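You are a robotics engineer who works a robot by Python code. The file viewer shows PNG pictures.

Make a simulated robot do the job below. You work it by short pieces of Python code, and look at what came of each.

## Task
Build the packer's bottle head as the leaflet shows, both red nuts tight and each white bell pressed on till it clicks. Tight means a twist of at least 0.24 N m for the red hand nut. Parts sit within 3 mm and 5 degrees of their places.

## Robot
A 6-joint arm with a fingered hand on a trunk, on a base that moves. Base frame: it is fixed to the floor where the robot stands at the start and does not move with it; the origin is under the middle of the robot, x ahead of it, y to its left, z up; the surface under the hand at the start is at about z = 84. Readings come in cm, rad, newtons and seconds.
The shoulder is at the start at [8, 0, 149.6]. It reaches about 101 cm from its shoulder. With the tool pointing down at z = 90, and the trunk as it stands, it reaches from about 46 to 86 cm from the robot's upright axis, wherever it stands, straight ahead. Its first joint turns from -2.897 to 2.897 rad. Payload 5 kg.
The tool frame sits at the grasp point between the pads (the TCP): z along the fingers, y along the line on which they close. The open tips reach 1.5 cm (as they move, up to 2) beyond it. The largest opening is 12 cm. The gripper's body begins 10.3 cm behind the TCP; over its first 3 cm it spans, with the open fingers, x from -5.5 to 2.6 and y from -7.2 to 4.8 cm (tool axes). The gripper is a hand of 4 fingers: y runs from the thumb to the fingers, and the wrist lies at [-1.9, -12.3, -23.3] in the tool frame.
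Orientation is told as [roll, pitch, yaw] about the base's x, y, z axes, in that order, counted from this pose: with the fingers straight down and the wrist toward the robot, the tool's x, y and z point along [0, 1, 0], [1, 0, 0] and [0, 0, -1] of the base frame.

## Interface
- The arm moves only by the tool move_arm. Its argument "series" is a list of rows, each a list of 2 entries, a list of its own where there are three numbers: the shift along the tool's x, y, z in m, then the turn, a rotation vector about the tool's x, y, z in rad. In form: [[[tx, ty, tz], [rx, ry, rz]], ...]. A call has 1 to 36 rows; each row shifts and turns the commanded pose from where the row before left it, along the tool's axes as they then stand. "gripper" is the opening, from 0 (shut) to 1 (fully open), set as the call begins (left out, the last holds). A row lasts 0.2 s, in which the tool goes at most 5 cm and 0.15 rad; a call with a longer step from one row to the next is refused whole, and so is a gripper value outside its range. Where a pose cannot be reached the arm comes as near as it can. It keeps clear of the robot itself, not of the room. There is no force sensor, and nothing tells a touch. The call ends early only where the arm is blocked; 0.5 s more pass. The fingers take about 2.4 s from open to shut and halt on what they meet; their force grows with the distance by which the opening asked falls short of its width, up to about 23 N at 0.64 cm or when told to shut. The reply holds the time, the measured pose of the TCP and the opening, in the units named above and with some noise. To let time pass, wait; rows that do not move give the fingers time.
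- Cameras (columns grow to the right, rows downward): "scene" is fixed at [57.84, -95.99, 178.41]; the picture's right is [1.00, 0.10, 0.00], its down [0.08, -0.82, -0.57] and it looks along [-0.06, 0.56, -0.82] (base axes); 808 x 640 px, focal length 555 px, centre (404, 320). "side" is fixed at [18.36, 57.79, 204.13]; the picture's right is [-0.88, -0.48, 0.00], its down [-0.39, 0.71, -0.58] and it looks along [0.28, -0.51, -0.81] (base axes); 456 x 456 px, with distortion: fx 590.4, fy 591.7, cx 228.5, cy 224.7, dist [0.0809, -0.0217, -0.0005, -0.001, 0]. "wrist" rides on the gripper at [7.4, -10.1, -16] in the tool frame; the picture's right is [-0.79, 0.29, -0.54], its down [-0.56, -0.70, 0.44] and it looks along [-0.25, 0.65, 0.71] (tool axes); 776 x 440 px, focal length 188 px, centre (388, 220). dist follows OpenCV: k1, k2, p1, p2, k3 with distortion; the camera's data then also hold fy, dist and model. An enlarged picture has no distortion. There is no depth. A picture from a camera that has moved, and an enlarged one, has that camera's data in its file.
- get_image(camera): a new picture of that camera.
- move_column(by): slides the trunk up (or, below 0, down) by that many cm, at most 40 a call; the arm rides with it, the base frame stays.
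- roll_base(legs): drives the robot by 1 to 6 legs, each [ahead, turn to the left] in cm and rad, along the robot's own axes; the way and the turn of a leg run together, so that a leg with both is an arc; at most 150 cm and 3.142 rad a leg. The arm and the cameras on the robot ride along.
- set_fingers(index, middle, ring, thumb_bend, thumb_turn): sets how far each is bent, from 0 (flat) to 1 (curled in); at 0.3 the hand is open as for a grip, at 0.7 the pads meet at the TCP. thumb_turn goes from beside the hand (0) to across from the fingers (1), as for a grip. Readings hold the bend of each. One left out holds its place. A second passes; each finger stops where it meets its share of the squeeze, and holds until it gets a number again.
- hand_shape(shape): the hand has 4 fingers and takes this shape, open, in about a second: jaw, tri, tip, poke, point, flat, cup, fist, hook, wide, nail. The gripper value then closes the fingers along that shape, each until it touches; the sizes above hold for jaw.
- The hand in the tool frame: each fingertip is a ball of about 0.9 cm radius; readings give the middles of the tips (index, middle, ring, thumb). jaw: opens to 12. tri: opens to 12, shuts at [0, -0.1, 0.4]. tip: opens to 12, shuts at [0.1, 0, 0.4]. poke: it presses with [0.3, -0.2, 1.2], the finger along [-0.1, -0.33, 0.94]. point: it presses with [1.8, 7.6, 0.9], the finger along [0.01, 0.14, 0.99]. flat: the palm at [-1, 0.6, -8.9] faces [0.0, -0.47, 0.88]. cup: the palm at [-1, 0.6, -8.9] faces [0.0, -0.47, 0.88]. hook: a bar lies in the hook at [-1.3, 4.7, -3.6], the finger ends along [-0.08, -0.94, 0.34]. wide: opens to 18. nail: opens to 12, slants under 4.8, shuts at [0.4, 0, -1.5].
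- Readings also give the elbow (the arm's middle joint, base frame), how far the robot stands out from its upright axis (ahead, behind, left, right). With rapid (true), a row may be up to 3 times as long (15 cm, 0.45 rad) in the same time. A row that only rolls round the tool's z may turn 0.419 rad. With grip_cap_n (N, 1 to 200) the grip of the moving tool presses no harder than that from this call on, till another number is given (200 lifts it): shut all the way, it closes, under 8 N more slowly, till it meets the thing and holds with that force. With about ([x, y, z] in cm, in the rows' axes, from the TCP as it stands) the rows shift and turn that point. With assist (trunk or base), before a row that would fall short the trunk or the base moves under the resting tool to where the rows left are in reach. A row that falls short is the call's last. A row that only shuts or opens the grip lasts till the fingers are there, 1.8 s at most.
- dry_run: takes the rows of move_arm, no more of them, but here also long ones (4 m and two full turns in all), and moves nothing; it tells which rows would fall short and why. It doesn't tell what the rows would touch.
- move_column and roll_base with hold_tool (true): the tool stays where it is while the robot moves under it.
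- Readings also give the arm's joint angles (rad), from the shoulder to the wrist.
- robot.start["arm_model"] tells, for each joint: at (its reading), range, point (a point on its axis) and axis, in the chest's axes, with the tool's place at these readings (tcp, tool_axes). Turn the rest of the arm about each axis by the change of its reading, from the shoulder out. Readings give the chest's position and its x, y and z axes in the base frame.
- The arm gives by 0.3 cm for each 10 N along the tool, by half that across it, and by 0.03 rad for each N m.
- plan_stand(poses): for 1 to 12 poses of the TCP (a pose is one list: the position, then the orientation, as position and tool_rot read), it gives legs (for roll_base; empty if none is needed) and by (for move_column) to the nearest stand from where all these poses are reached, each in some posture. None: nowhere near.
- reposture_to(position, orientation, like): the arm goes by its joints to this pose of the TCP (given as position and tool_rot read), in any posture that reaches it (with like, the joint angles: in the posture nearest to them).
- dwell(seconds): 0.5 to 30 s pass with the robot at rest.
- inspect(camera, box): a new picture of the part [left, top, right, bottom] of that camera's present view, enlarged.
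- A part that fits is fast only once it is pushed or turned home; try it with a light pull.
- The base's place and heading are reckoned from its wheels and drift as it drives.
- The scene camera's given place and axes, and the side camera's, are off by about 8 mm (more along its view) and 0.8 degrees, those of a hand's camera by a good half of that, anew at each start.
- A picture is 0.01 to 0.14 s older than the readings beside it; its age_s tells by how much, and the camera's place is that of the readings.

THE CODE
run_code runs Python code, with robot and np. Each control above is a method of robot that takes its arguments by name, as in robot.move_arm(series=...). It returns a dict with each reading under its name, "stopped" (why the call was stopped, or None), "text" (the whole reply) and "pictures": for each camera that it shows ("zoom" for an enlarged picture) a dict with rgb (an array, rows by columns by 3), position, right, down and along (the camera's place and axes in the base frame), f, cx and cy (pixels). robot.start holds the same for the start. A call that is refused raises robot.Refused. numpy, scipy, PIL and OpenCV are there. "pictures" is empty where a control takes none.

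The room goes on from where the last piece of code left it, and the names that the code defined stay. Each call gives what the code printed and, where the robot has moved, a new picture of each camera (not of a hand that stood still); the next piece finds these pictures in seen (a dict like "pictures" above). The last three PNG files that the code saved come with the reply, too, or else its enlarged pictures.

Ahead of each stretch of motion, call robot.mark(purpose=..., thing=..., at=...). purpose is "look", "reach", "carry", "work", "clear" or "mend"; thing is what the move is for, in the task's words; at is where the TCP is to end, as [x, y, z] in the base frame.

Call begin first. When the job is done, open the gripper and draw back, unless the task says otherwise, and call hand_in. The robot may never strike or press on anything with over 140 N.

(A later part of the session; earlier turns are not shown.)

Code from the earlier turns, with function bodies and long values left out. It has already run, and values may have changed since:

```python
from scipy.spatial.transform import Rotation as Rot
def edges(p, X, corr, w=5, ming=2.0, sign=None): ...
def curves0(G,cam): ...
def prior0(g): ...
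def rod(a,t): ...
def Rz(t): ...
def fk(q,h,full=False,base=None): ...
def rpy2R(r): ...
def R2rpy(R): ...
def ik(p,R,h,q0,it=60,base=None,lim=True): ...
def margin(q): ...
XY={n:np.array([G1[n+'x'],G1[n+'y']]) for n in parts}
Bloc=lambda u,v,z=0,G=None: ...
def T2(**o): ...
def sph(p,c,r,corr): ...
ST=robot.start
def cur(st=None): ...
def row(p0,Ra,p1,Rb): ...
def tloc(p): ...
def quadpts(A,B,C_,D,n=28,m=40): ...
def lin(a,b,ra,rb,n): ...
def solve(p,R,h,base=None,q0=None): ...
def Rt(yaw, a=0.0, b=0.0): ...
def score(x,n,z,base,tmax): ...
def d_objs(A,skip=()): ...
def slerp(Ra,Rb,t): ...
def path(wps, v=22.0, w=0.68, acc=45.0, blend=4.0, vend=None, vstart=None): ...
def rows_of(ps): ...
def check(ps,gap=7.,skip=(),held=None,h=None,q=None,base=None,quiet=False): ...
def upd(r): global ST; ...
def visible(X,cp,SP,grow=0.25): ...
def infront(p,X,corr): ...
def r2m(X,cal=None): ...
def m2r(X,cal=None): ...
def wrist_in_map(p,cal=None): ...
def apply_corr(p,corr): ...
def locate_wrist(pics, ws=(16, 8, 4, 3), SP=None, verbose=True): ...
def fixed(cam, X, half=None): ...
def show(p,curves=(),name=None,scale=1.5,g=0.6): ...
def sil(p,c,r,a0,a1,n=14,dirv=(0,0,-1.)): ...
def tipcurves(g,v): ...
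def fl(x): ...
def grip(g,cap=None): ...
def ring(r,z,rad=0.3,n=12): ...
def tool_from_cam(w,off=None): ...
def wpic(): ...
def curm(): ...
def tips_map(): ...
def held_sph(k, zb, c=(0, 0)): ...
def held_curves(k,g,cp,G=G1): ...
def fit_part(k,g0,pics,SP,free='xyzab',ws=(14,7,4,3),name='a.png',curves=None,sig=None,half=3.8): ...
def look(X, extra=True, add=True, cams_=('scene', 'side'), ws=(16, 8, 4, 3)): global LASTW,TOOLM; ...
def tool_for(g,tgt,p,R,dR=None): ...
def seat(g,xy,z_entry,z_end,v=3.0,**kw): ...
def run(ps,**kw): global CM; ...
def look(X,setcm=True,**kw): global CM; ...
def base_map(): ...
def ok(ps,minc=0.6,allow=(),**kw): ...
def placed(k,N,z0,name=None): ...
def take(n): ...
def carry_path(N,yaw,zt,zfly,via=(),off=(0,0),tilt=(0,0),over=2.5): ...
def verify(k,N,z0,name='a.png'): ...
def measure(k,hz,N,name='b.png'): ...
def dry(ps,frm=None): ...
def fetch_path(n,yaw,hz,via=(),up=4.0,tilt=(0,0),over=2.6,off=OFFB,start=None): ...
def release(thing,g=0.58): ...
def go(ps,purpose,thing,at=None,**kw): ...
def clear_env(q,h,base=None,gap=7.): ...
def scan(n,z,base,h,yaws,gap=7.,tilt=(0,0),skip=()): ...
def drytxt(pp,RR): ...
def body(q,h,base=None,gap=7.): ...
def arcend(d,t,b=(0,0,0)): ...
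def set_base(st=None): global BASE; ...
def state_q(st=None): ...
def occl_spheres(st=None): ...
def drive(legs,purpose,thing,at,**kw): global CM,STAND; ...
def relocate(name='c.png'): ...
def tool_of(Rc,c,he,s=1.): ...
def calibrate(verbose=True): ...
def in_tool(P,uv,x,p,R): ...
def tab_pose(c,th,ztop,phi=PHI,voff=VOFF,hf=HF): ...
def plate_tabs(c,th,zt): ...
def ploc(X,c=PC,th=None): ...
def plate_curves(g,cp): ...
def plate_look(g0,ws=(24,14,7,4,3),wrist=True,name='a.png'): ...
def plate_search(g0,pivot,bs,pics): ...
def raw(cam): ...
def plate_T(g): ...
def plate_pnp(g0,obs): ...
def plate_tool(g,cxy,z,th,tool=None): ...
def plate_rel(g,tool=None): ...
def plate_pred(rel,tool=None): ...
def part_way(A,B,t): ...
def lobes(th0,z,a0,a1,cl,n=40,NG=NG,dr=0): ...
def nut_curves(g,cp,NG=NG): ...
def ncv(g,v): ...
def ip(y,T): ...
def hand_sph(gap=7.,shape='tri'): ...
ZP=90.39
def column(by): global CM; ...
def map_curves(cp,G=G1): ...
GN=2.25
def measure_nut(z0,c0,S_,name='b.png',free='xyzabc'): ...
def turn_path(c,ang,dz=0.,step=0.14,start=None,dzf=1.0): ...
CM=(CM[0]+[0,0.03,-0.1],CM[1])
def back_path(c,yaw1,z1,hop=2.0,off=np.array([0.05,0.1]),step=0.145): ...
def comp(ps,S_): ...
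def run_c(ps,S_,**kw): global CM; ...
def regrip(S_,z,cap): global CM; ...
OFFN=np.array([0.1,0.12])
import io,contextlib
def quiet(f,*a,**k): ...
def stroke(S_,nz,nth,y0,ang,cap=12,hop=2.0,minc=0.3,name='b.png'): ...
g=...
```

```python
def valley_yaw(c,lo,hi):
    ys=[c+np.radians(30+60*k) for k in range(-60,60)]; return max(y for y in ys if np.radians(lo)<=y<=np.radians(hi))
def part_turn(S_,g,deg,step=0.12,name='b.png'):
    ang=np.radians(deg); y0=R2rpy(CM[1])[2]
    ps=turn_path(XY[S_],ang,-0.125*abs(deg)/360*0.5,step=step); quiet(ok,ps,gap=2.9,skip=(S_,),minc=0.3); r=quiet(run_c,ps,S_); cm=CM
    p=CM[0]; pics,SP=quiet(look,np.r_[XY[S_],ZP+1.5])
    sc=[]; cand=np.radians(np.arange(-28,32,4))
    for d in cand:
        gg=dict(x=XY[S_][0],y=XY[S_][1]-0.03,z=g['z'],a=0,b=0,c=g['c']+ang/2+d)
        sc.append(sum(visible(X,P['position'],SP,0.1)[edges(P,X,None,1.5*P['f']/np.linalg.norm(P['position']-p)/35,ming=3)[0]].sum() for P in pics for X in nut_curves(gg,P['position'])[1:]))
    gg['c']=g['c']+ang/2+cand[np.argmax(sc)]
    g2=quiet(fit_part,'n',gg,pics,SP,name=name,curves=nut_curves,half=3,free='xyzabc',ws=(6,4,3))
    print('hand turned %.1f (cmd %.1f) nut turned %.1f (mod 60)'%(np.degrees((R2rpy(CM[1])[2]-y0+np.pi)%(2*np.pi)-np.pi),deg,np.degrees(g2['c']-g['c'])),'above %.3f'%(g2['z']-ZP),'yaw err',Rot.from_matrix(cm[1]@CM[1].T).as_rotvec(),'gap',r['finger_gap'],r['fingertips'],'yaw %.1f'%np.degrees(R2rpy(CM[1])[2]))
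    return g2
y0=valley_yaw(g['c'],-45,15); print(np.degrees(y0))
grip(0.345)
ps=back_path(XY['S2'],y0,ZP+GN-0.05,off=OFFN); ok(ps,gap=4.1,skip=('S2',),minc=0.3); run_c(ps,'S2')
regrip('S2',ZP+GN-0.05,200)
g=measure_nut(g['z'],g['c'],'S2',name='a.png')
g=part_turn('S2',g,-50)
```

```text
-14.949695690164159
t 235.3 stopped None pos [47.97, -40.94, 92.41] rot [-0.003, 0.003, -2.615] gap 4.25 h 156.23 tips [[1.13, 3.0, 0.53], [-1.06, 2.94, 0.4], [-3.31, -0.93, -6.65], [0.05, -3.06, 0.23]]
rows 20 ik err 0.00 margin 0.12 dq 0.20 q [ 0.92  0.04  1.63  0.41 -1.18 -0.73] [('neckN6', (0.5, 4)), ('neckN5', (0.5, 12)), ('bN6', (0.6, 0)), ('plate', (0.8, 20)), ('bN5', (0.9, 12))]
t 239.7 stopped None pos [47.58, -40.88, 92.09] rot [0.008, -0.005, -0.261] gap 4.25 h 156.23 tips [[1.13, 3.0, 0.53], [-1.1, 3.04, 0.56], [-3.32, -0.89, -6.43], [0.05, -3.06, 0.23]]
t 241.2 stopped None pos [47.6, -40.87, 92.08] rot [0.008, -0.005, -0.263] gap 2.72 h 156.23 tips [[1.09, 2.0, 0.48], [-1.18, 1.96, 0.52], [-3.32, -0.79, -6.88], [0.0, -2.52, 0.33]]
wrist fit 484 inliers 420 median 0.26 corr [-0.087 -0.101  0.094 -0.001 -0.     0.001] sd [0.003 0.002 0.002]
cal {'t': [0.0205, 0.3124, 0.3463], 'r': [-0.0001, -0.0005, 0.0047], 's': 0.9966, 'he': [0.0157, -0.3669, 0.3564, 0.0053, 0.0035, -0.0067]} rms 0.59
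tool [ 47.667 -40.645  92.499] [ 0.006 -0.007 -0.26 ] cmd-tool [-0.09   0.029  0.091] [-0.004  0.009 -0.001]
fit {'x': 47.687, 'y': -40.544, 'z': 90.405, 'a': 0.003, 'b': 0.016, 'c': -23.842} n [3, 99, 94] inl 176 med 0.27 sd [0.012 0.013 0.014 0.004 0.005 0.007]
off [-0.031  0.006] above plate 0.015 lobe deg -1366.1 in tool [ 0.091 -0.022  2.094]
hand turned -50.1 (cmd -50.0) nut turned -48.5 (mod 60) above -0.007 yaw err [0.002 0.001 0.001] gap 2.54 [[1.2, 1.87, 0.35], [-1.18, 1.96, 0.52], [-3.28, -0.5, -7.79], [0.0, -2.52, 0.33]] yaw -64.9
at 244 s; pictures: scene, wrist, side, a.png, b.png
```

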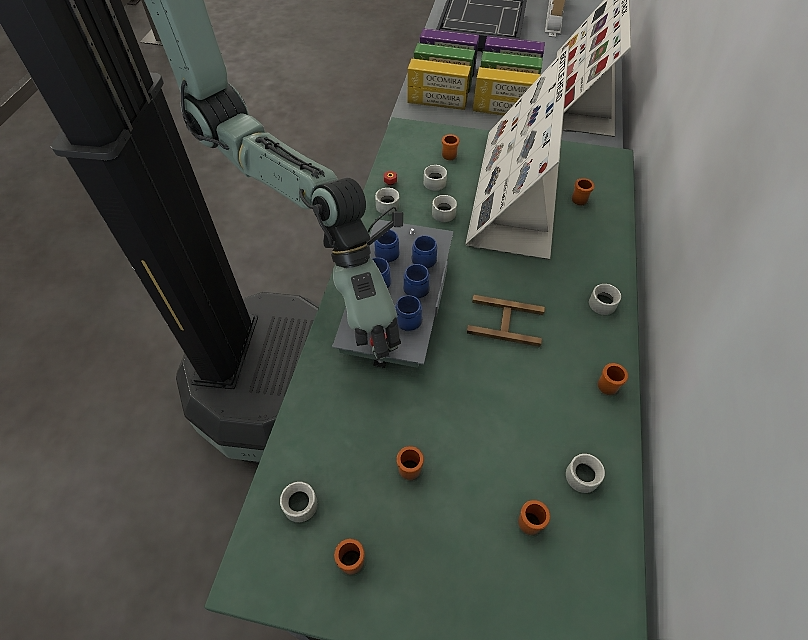

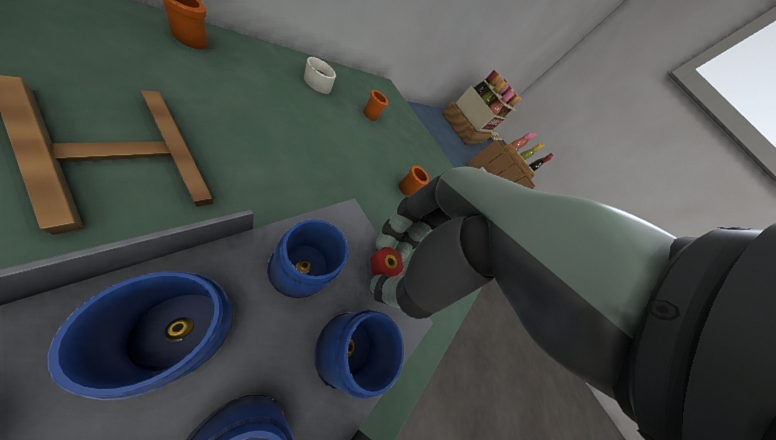

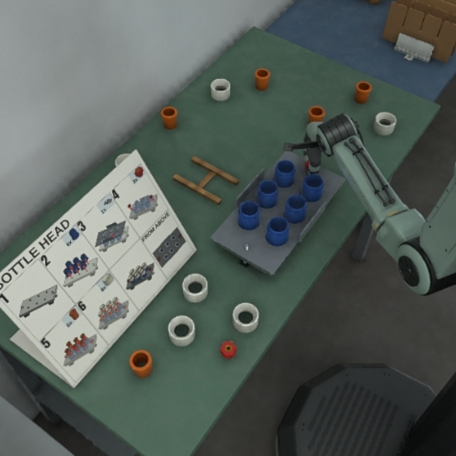

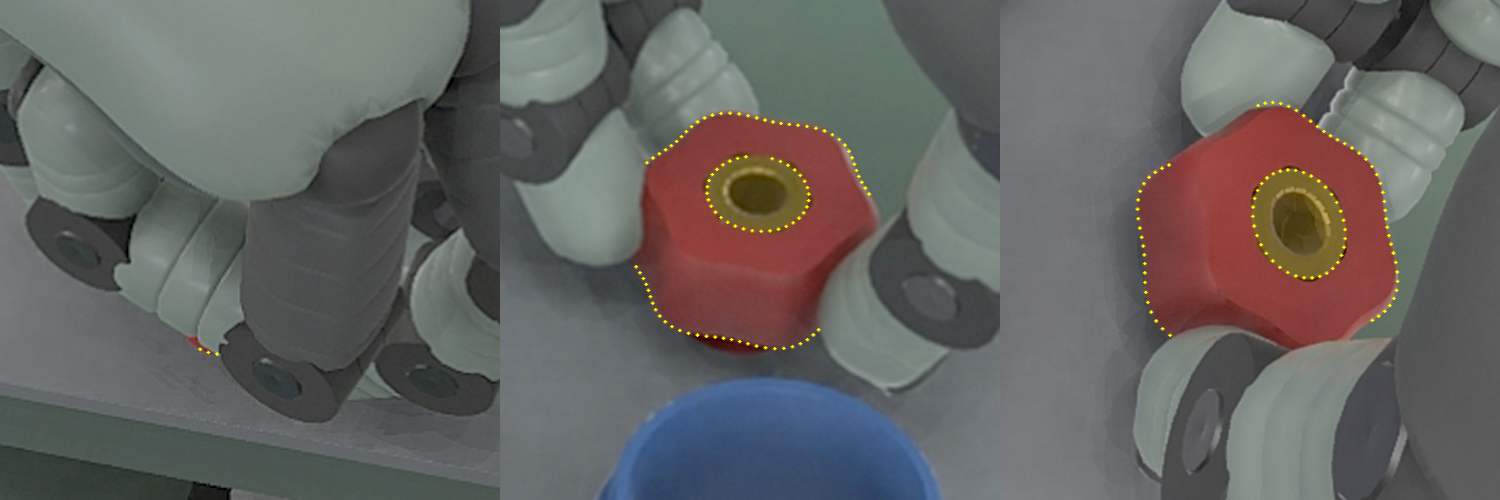

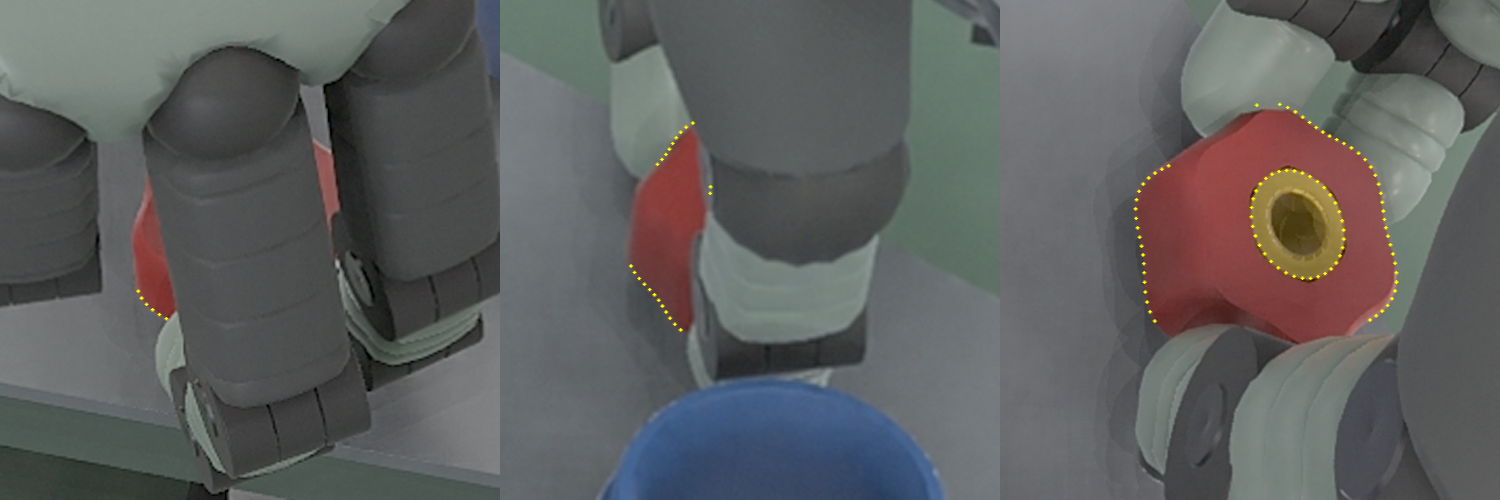

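```python
g=part_turn('S2',g,-40)
```

```text
hand turned -40.2 (cmd -40.0) nut turned -39.6 (mod 60) above -0.021 yaw err [-0.001 -0.007  0.003] gap 2.46 [[1.2, 1.87, 0.35], [-1.23, 1.94, 0.53], [-3.28, -0.5, -7.79], [0.0, -2.52, 0.33]] yaw -105.1
at 246 s; pictures: scene, wrist, side, b.png
```

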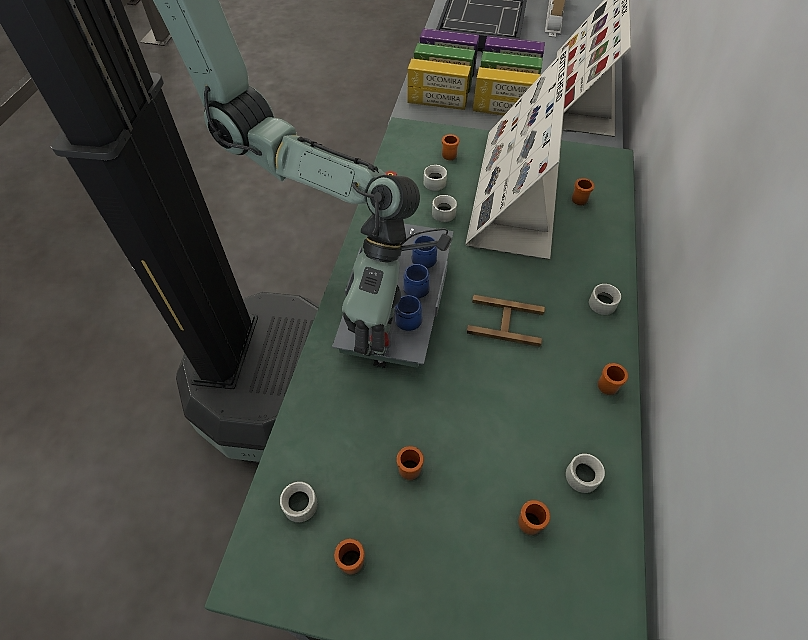

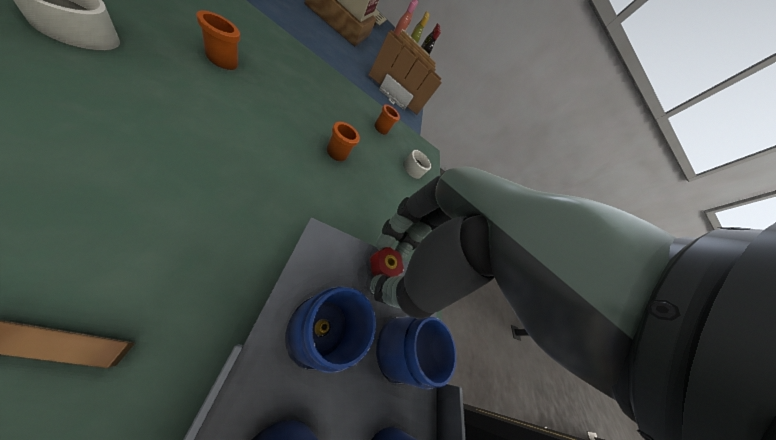

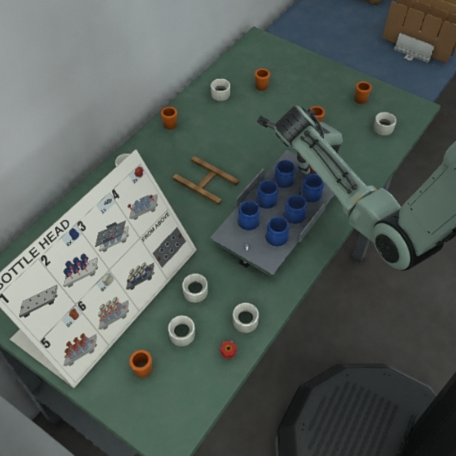

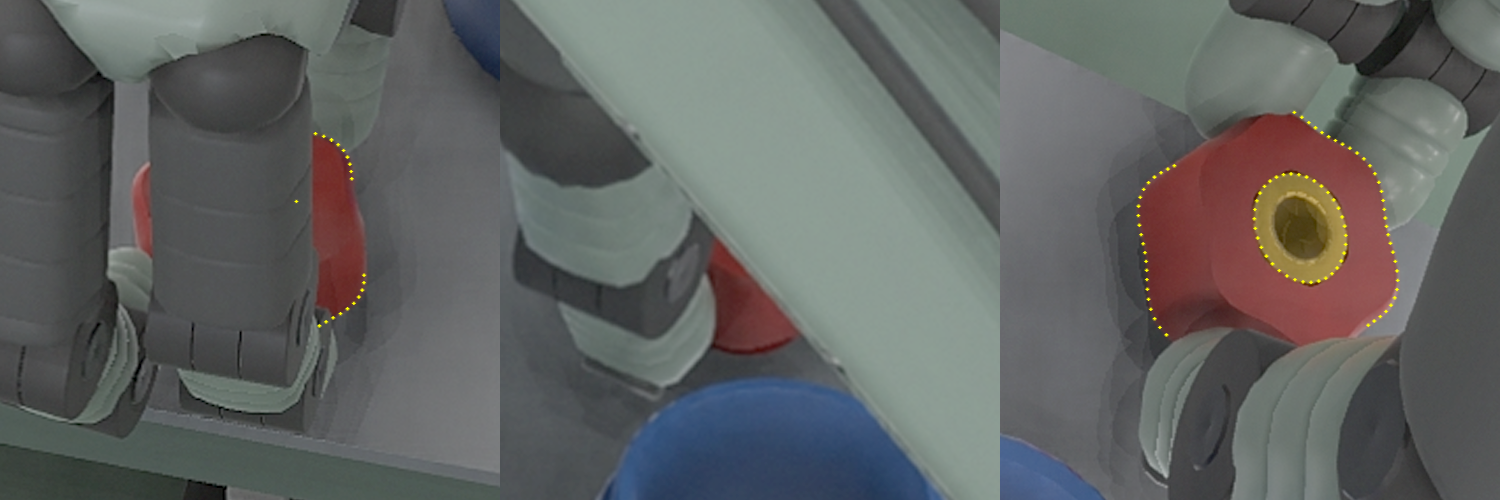

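```python
import inspect as _i
robot.mark(purpose='work',thing='red nut',at=fl(m2r(CM[0])))
g=part_turn('S2',g,-40)
```

```text
hand turned -39.6 (cmd -40.0) nut turned -36.2 (mod 60) above -0.021 yaw err [ 0.002  0.002 -0.006] gap 2.36 [[0.99, 1.82, 0.51], [-1.18, 1.95, 0.51], [-3.28, -0.5, -7.79], [-0.09, -2.33, 0.29]] yaw -144.7
at 247 s; pictures: scene, wrist, side, b.png
```

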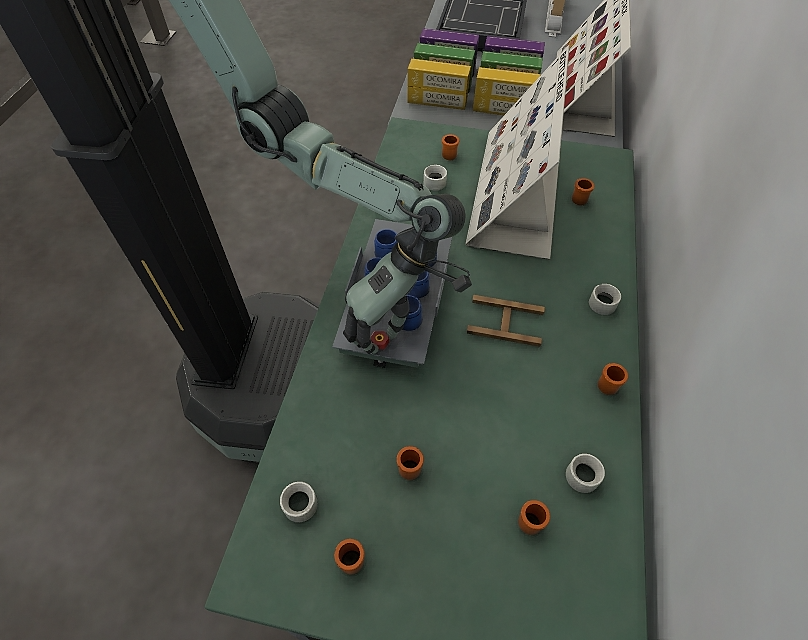

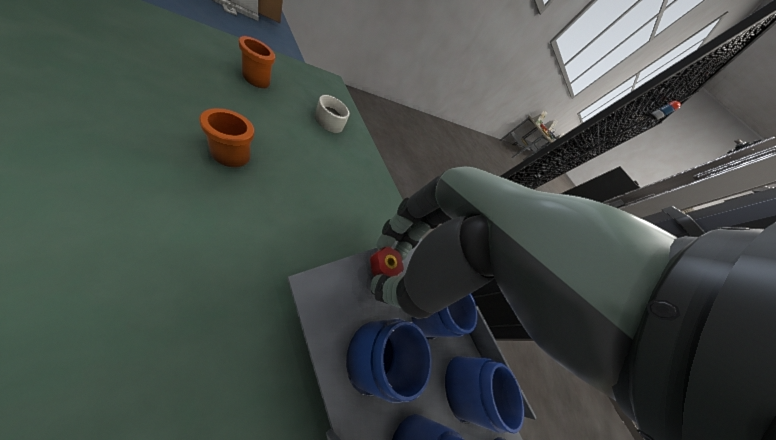

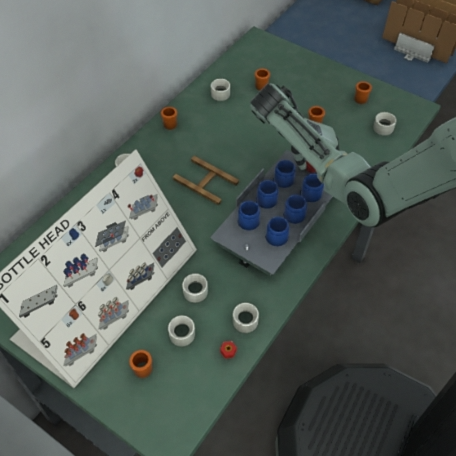

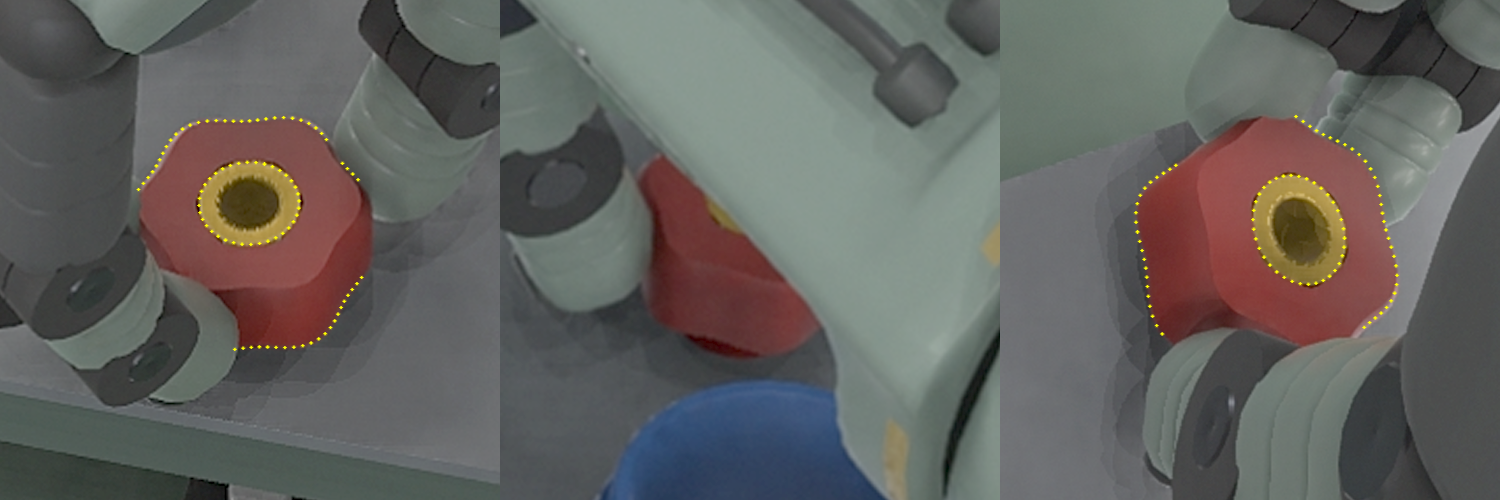

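```python
y0=valley_yaw(g['c'],-70,-10); print(np.degrees(y0))
robot.mark(purpose='work',thing='red nut',at=fl(m2r(CM[0])))
quiet(grip,0.345); ps=back_path(XY['S2'],y0,ZP+GN-0.05,off=OFFN); ok(ps,gap=4.1,skip=('S2',),minc=0.3); quiet(run_c,ps,'S2'); r=quiet(regrip,'S2',ZP+GN-0.05,200)
print(r['finger_gap'],r['fingertips'])
c_before=g['c']
g=measure_nut(ZP,g['c'],'S2',name='a.png'); print('moved on regrip',np.degrees(g['c']-c_before))
g=part_turn('S2',g,-25)
```

```text
-20.394399130203073
rows 18 ik err 0.00 margin 0.14 dq 0.21 q [ 0.9   0.02  1.66  0.35 -1.14 -0.61] [('bN6', (0.3, 0)), ('neckN6', (0.3, 0)), ('neckN5', (0.5, 11)), ('plate', (0.7, 0)), ('bN5', (0.9, 11))]
2.53 [[1.06, 2.04, 0.47], [-1.22, 2.08, 0.35], [-3.34, -0.72, -7.38], [-0.02, -2.33, 0.36]]
wrist fit 479 inliers 400 median 0.27 corr [-0.018 -0.004  0.054  0.    -0.    -0.001] sd [0.003 0.002 0.002]
cal {'t': [0.0203, 0.2999, 0.3515], 'r': [-0.0002, -0.0006, 0.0047], 's': 0.9964, 'he': [0.017, -0.3685, 0.3591, 0.0052, 0.0035, -0.0068]} rms 0.60
tool [ 47.505 -40.644  92.664] [ 0.001 -0.004 -0.365] cmd-tool [ 0.066  0.042 -0.074] [0.001 0.004 0.009]
fit {'x': 47.688, 'y': -40.542, 'z': 90.355, 'a': 0.005, 'b': 0.016, 'c': -26.059} n [2, 92, 90] inl 171 med 0.26 sd [0.013 0.014 0.015 0.004 0.005 0.007]
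off [-0.03   0.008] above plate -0.035 lobe deg -1493.1 in tool [0.16  0.125 2.31 ]
moved on regrip -2.6915982412848614
hand turned -25.1 (cmd -25.0) nut turned -20.8 (mod 60) above -0.036 yaw err [-0.    -0.001  0.001] gap 2.43 [[1.16, 2.0, 0.5], [-1.11, 1.98, 0.36], [-3.26, -0.52, -7.86], [-0.04, -2.26, 0.38]] yaw -46.0
at 256 s; pictures: scene, wrist, side, a.png, b.png
```

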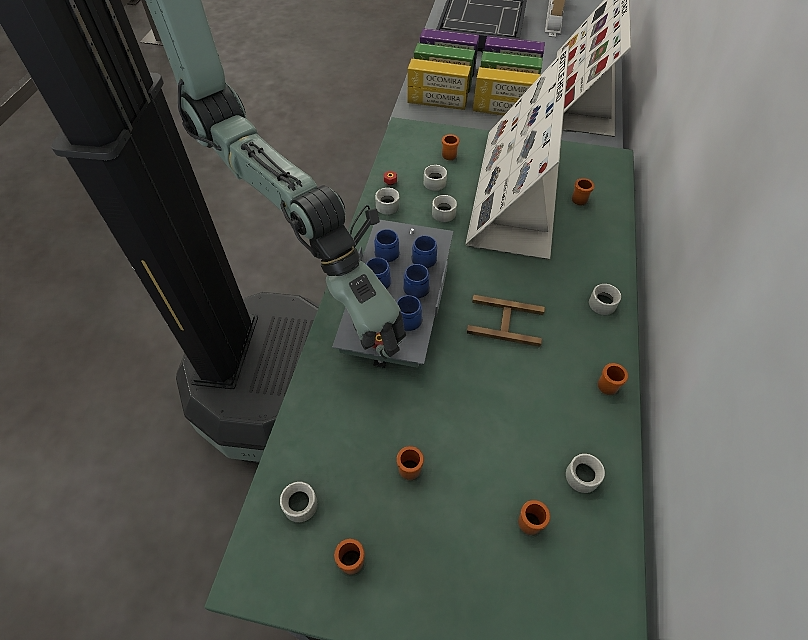

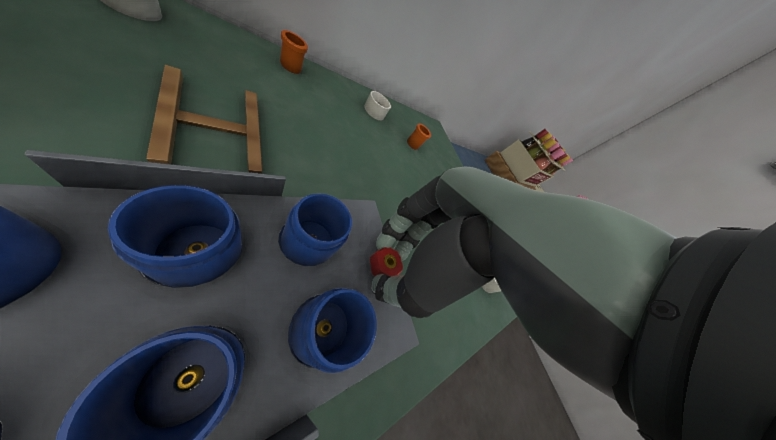

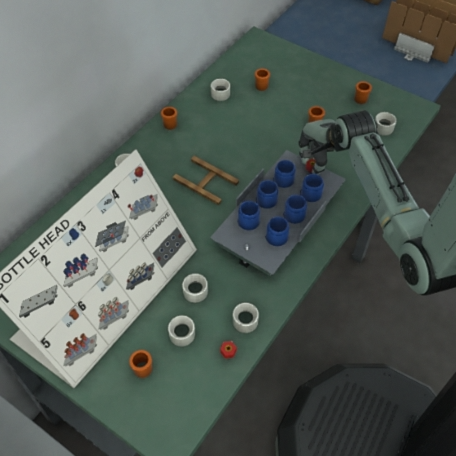

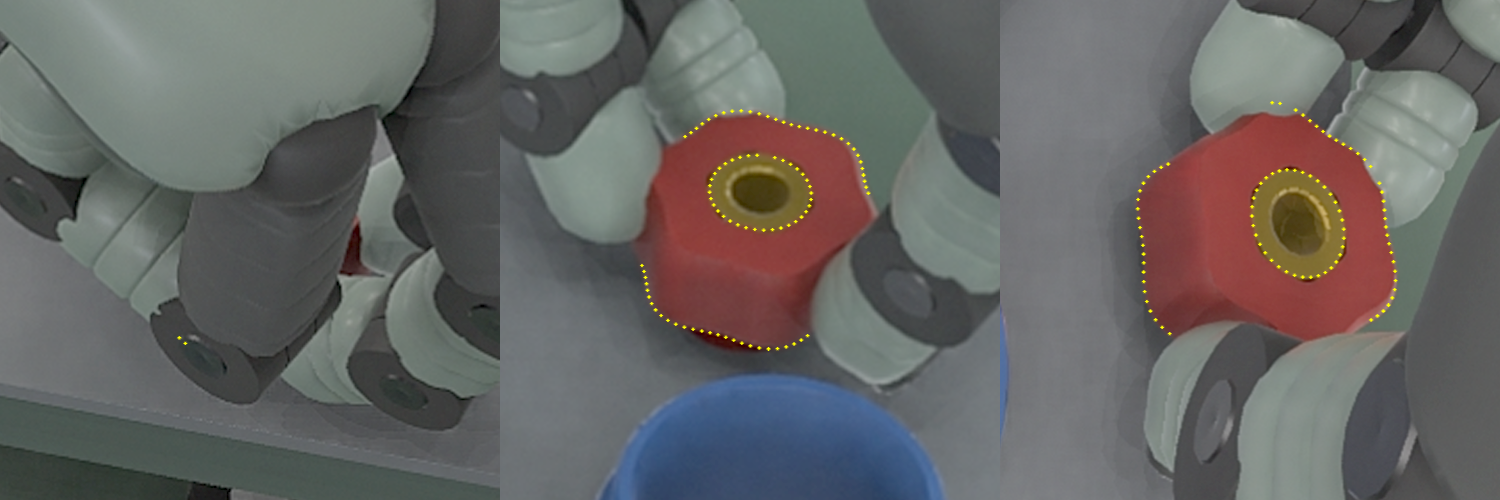

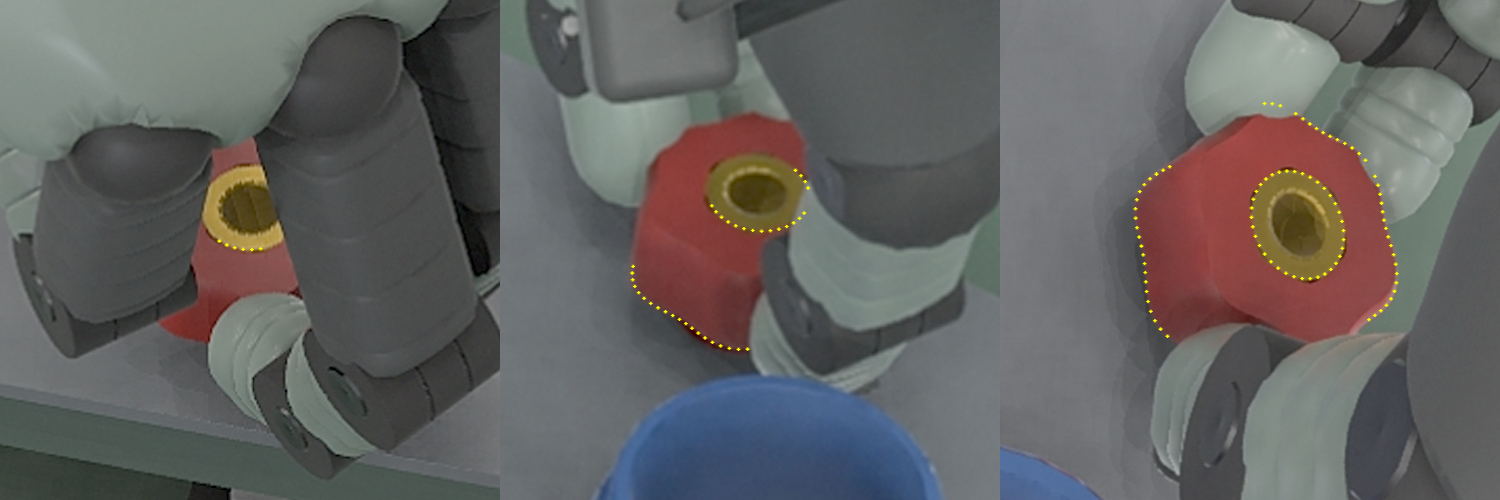

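```python
g=part_turn('S2',g,-35)
```

```text
hand turned -34.4 (cmd -35.0) nut turned -32.2 (mod 60) above -0.014 yaw err [-0.002  0.002 -0.011] gap 2.42 [[1.16, 2.0, 0.5], [-1.13, 2.07, 0.42], [-3.26, -0.52, -7.86], [-0.04, -2.26, 0.38]] yaw -80.3
at 258 s; pictures: scene, wrist, side, b.png
```

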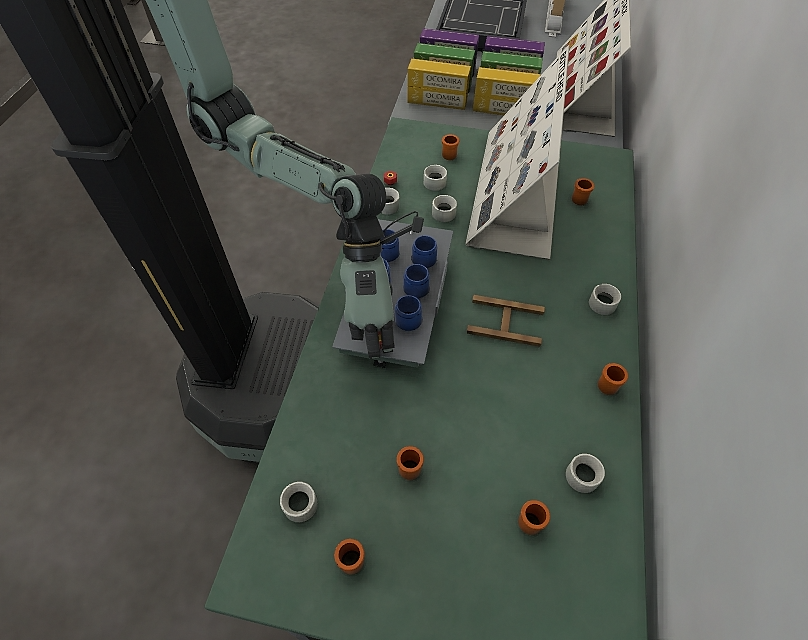

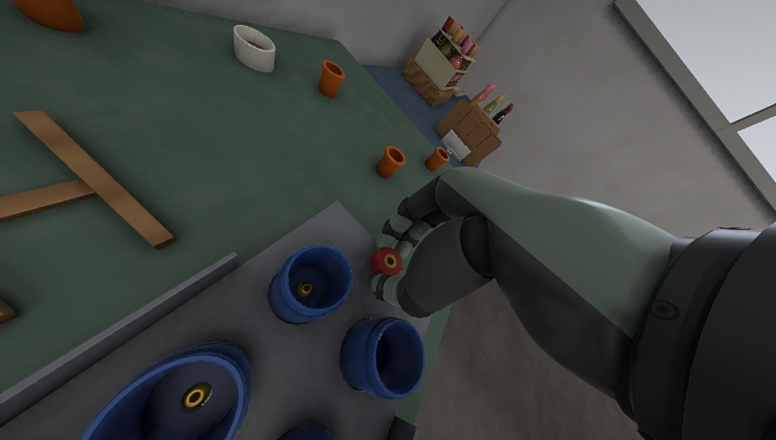

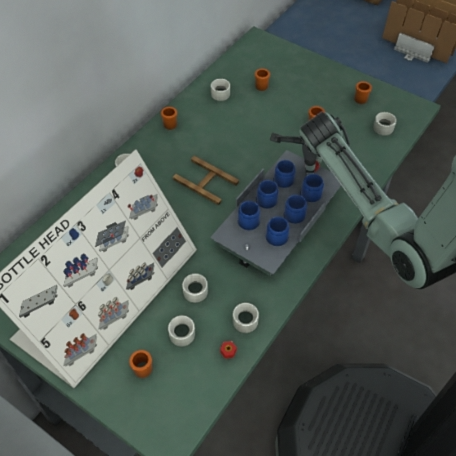

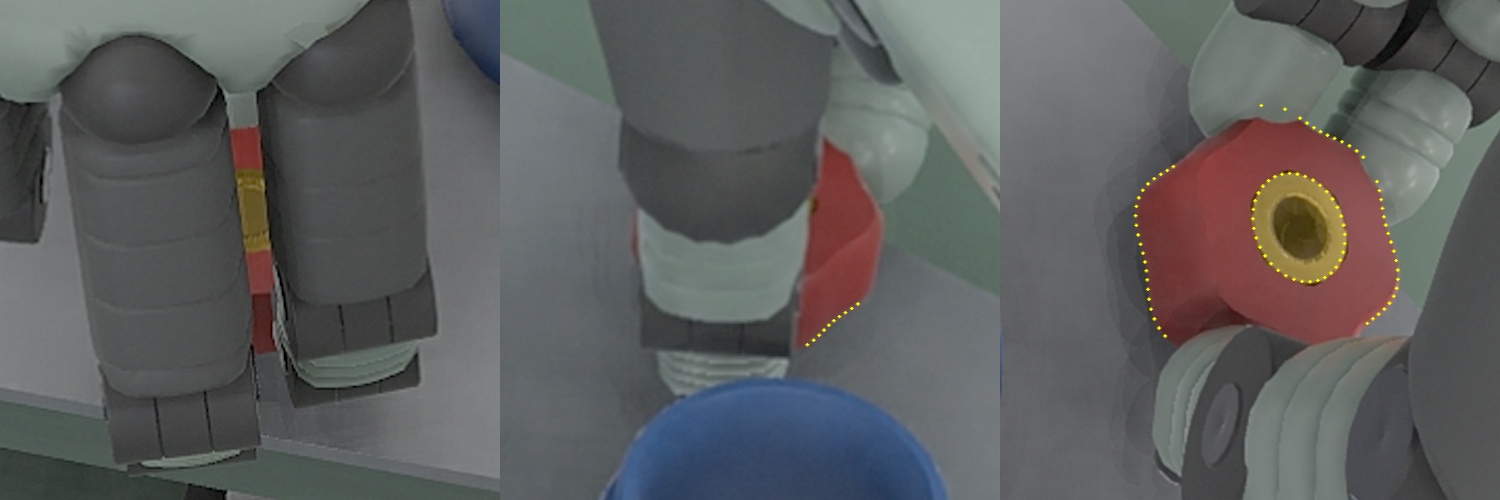

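```python
g=part_turn('S2',g,-35)
```

```text
hand turned -35.0 (cmd -35.0) nut turned -22.8 (mod 60) above -0.029 yaw err [-0.    -0.004 -0.   ] gap 2.36 [[1.12, 1.83, 0.41], [-1.13, 2.19, 0.54], [-3.26, -0.52, -7.86], [0.12, -2.09, 0.31]] yaw -115.3
at 260 s; pictures: scene, wrist, side, b.png
```

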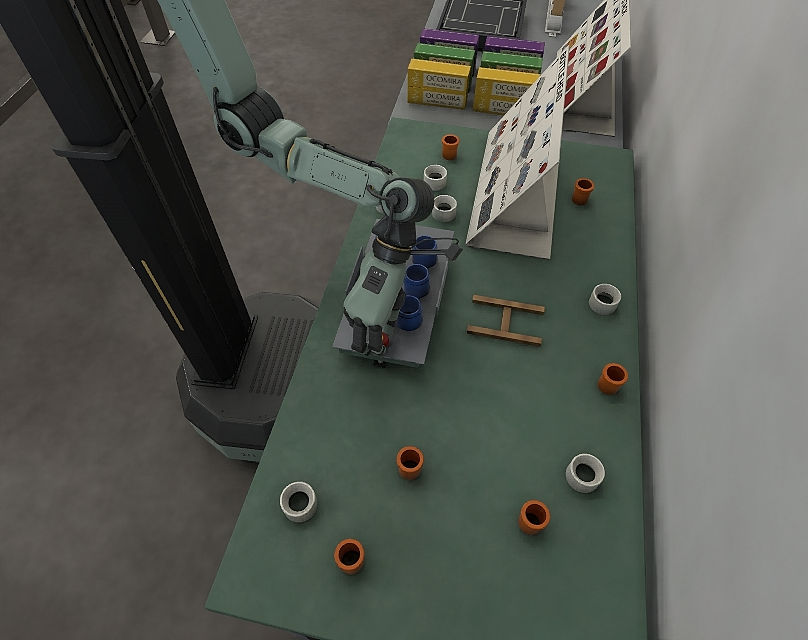

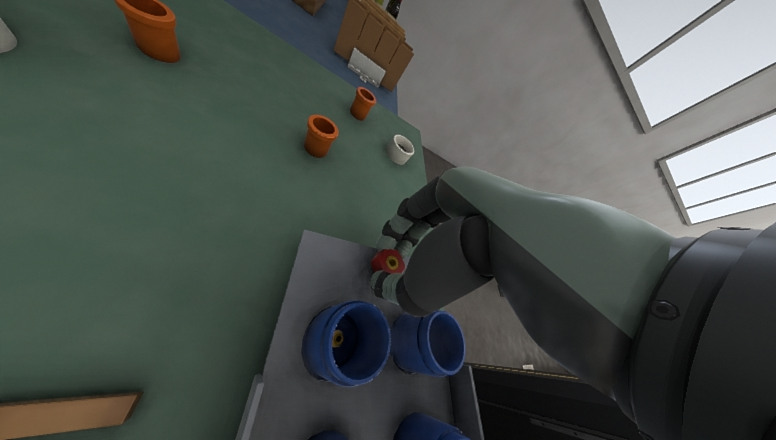

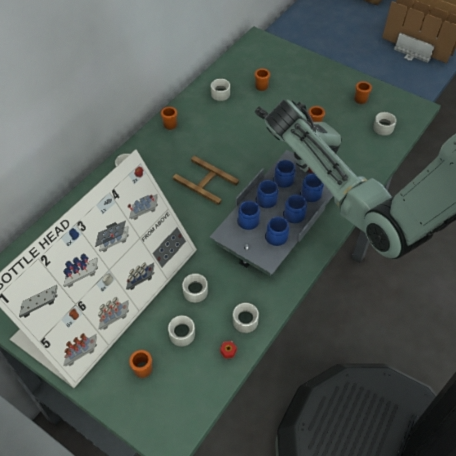

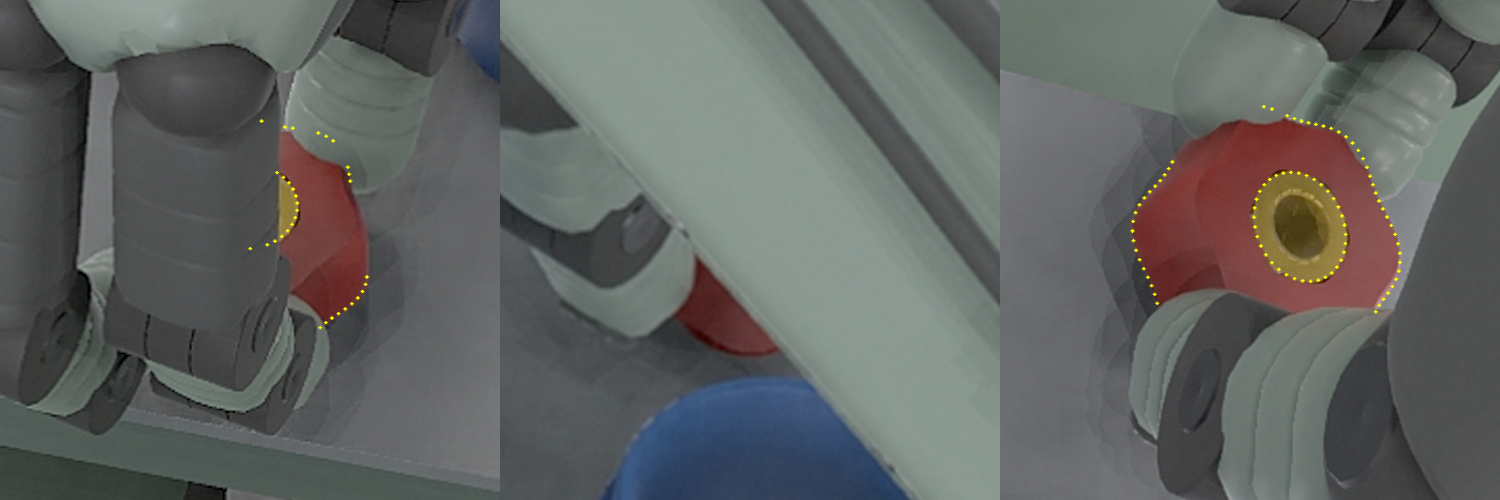

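```python
g=part_turn('S2',g,-28)
```

```text
hand turned -27.4 (cmd -28.0) nut turned -13.0 (mod 60) above -0.055 yaw err [ 0.002  0.001 -0.011] gap 2.37 [[1.19, 1.68, 0.35], [-1.08, 2.25, 0.49], [-3.26, -0.52, -7.86], [-0.3, -2.08, 0.24]] yaw -142.7
at 261 s; pictures: scene, wrist, side, b.png
```

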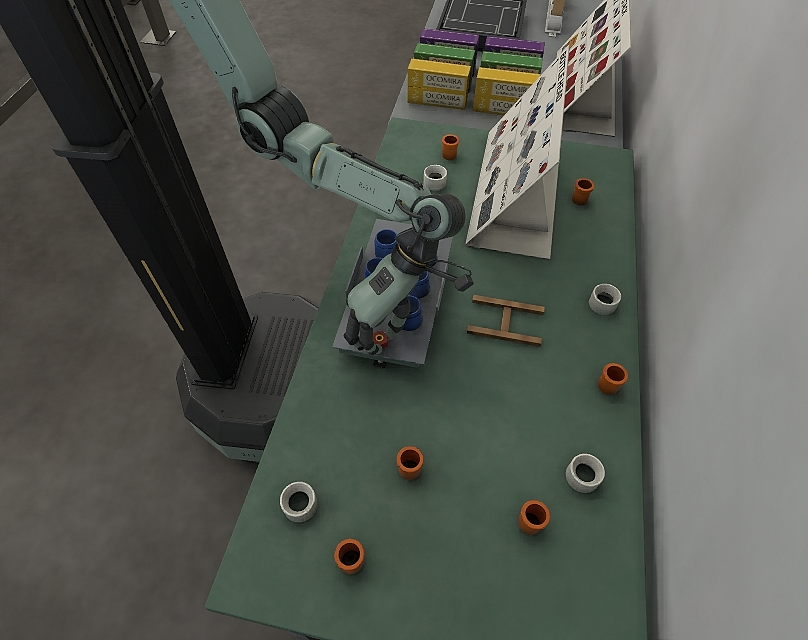

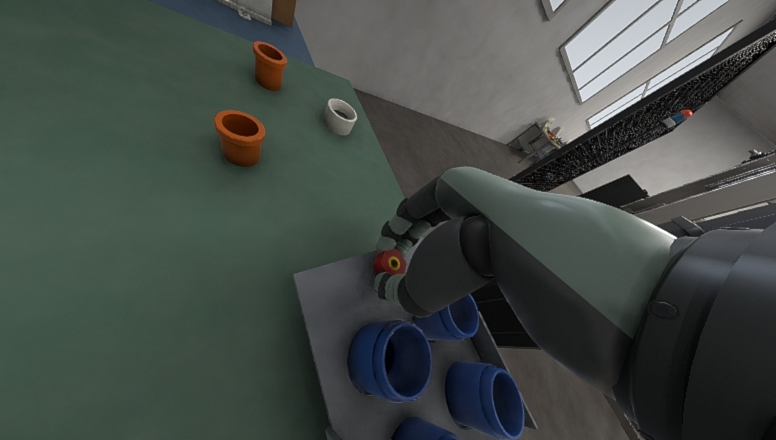

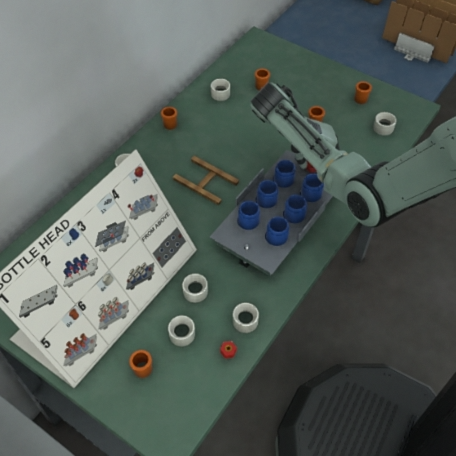

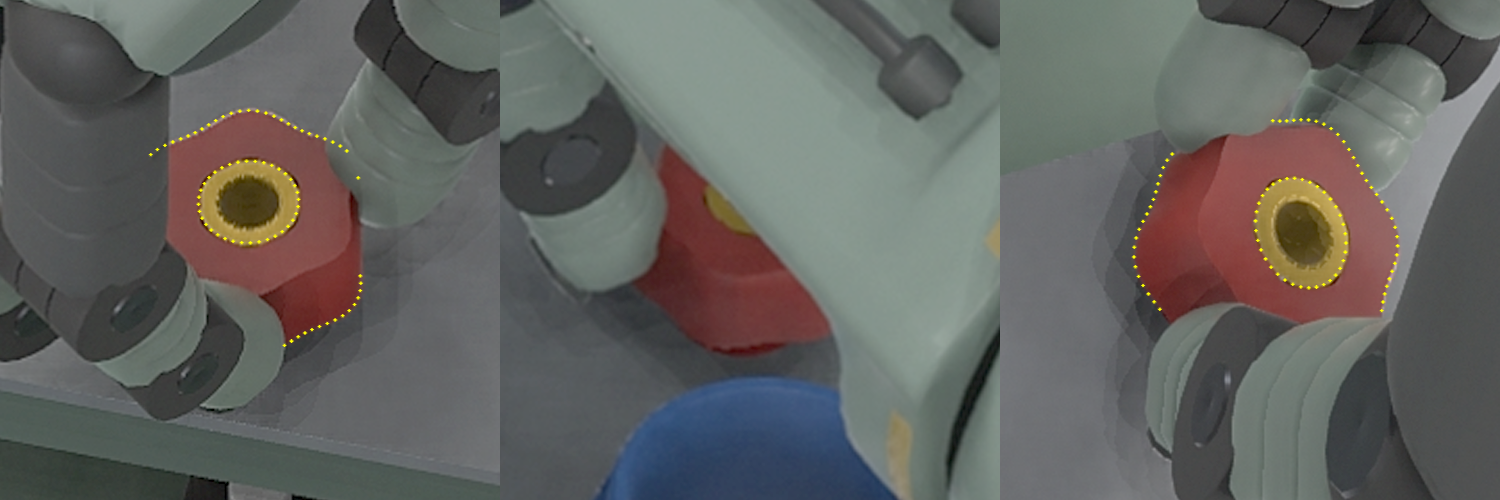

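```python
def wind():
    out=[]
    for i in range(3):
        quiet(look,np.r_[XY[SCUR],ZP+1.5],False); out.append(TOOLM)
    R=Rot.from_matrix([o[1] for o in out]).mean().as_matrix(); p=np.mean([o[0] for o in out],0)
    return p,R
SCUR='S2'
cm0=CM
pA,RA=wind(); qA=np.array(ST['joints']) if 'joints' in ST else None
print(ST.keys())
```

```text
dict_keys(['stopped', 'text', 't', 'position', 'tool_rot', 'finger_gap', 'shape', 'bend', 'fingertips', 'joint angles', 'elbow', "joints allow a turn about the tool's z of", 'trunk travel left (down, up)', 'robot x, y, heading', 'stands out', 'chest position', 'chest axes', 'pictures'])
at 261 s; pictures: 950_zoom.png, 951_zoom.png, 952_zoom.png
```

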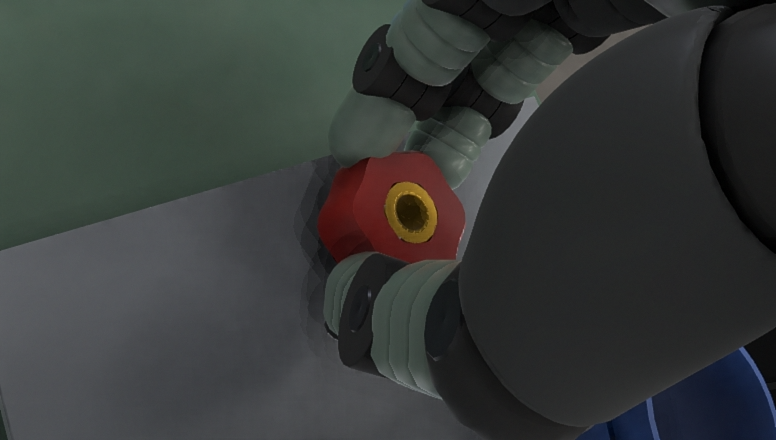

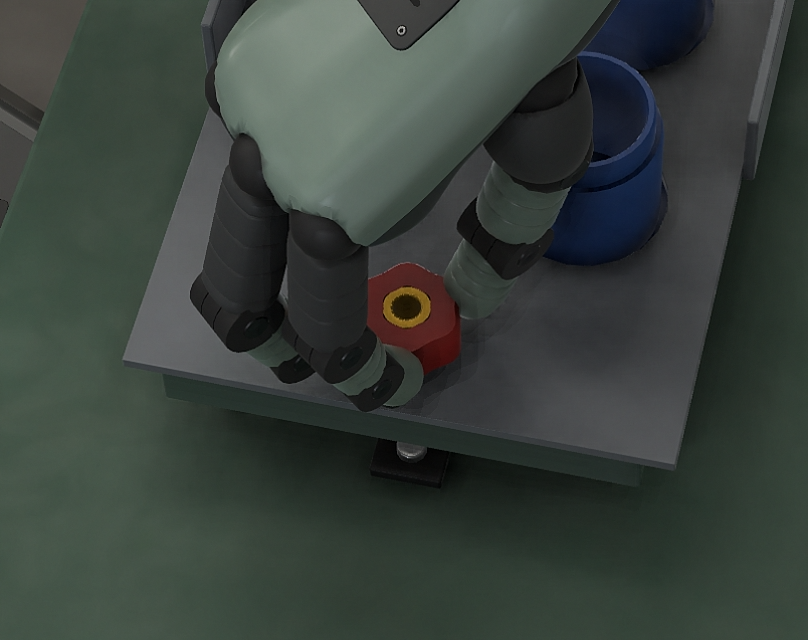

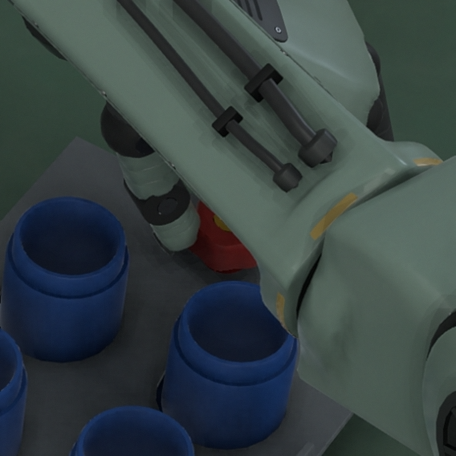

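```python
qA=np.array(ST['joint angles']); rA=np.array(ST['tool_rot'])
robot.mark(purpose='work',thing='red nut',at=fl(m2r(CM[0])))
r=quiet(grip,0.345)
pB,RB=wind(); qB=np.array(ST['joint angles'])
print('spring',pB-pA,Rot.from_matrix(RB@RA.T).as_rotvec(),qB-qA,np.array(ST['tool_rot'])-rA)
c_before=g['c']
g=measure_nut(ZP,g['c'],'S2',name='a.png'); print('nut moved on release',np.degrees(g['c']-c_before))
```

```text
spring [-0.228  0.406 -0.033] [ 0.007  0.002 -0.013] [ 0.     0.     0.     0.     0.009 -0.011  0.009] [-0.002  0.    -0.012]
wrist fit 295 inliers 259 median 0.21 corr [ 0.027  0.023 -0.007 -0.     0.001 -0.001] sd [0.006 0.005 0.003]
cal {'t': [0.0025, 0.3099, 0.3371], 'r': [-0.0005, -0.0009, 0.0049], 's': 0.9964, 'he': [0.0213, -0.3782, 0.3637, 0.0053, 0.0038, -0.0067]} rms 0.60
tool [ 47.826 -40.3    92.619] [-0.006 -0.001 -2.504] cmd-tool [ 0.225 -0.409  0.032] [-0.007 -0.002  0.013]
fit {'x': 47.718, 'y': -40.616, 'z': 90.355, 'a': -0.025, 'b': -0.0, 'c': -27.614} n [100, 0, 107] inl 148 med 0.46 sd [0.01  0.013 0.006 0.006 0.005 0.008]
off [-0.    -0.066] above plate -0.035 lobe deg -1582.2 in tool [0.202 0.274 2.263]
nut moved on release -0.23441514579002423
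at 263 s; pictures: scene, wrist, side, a.png
```

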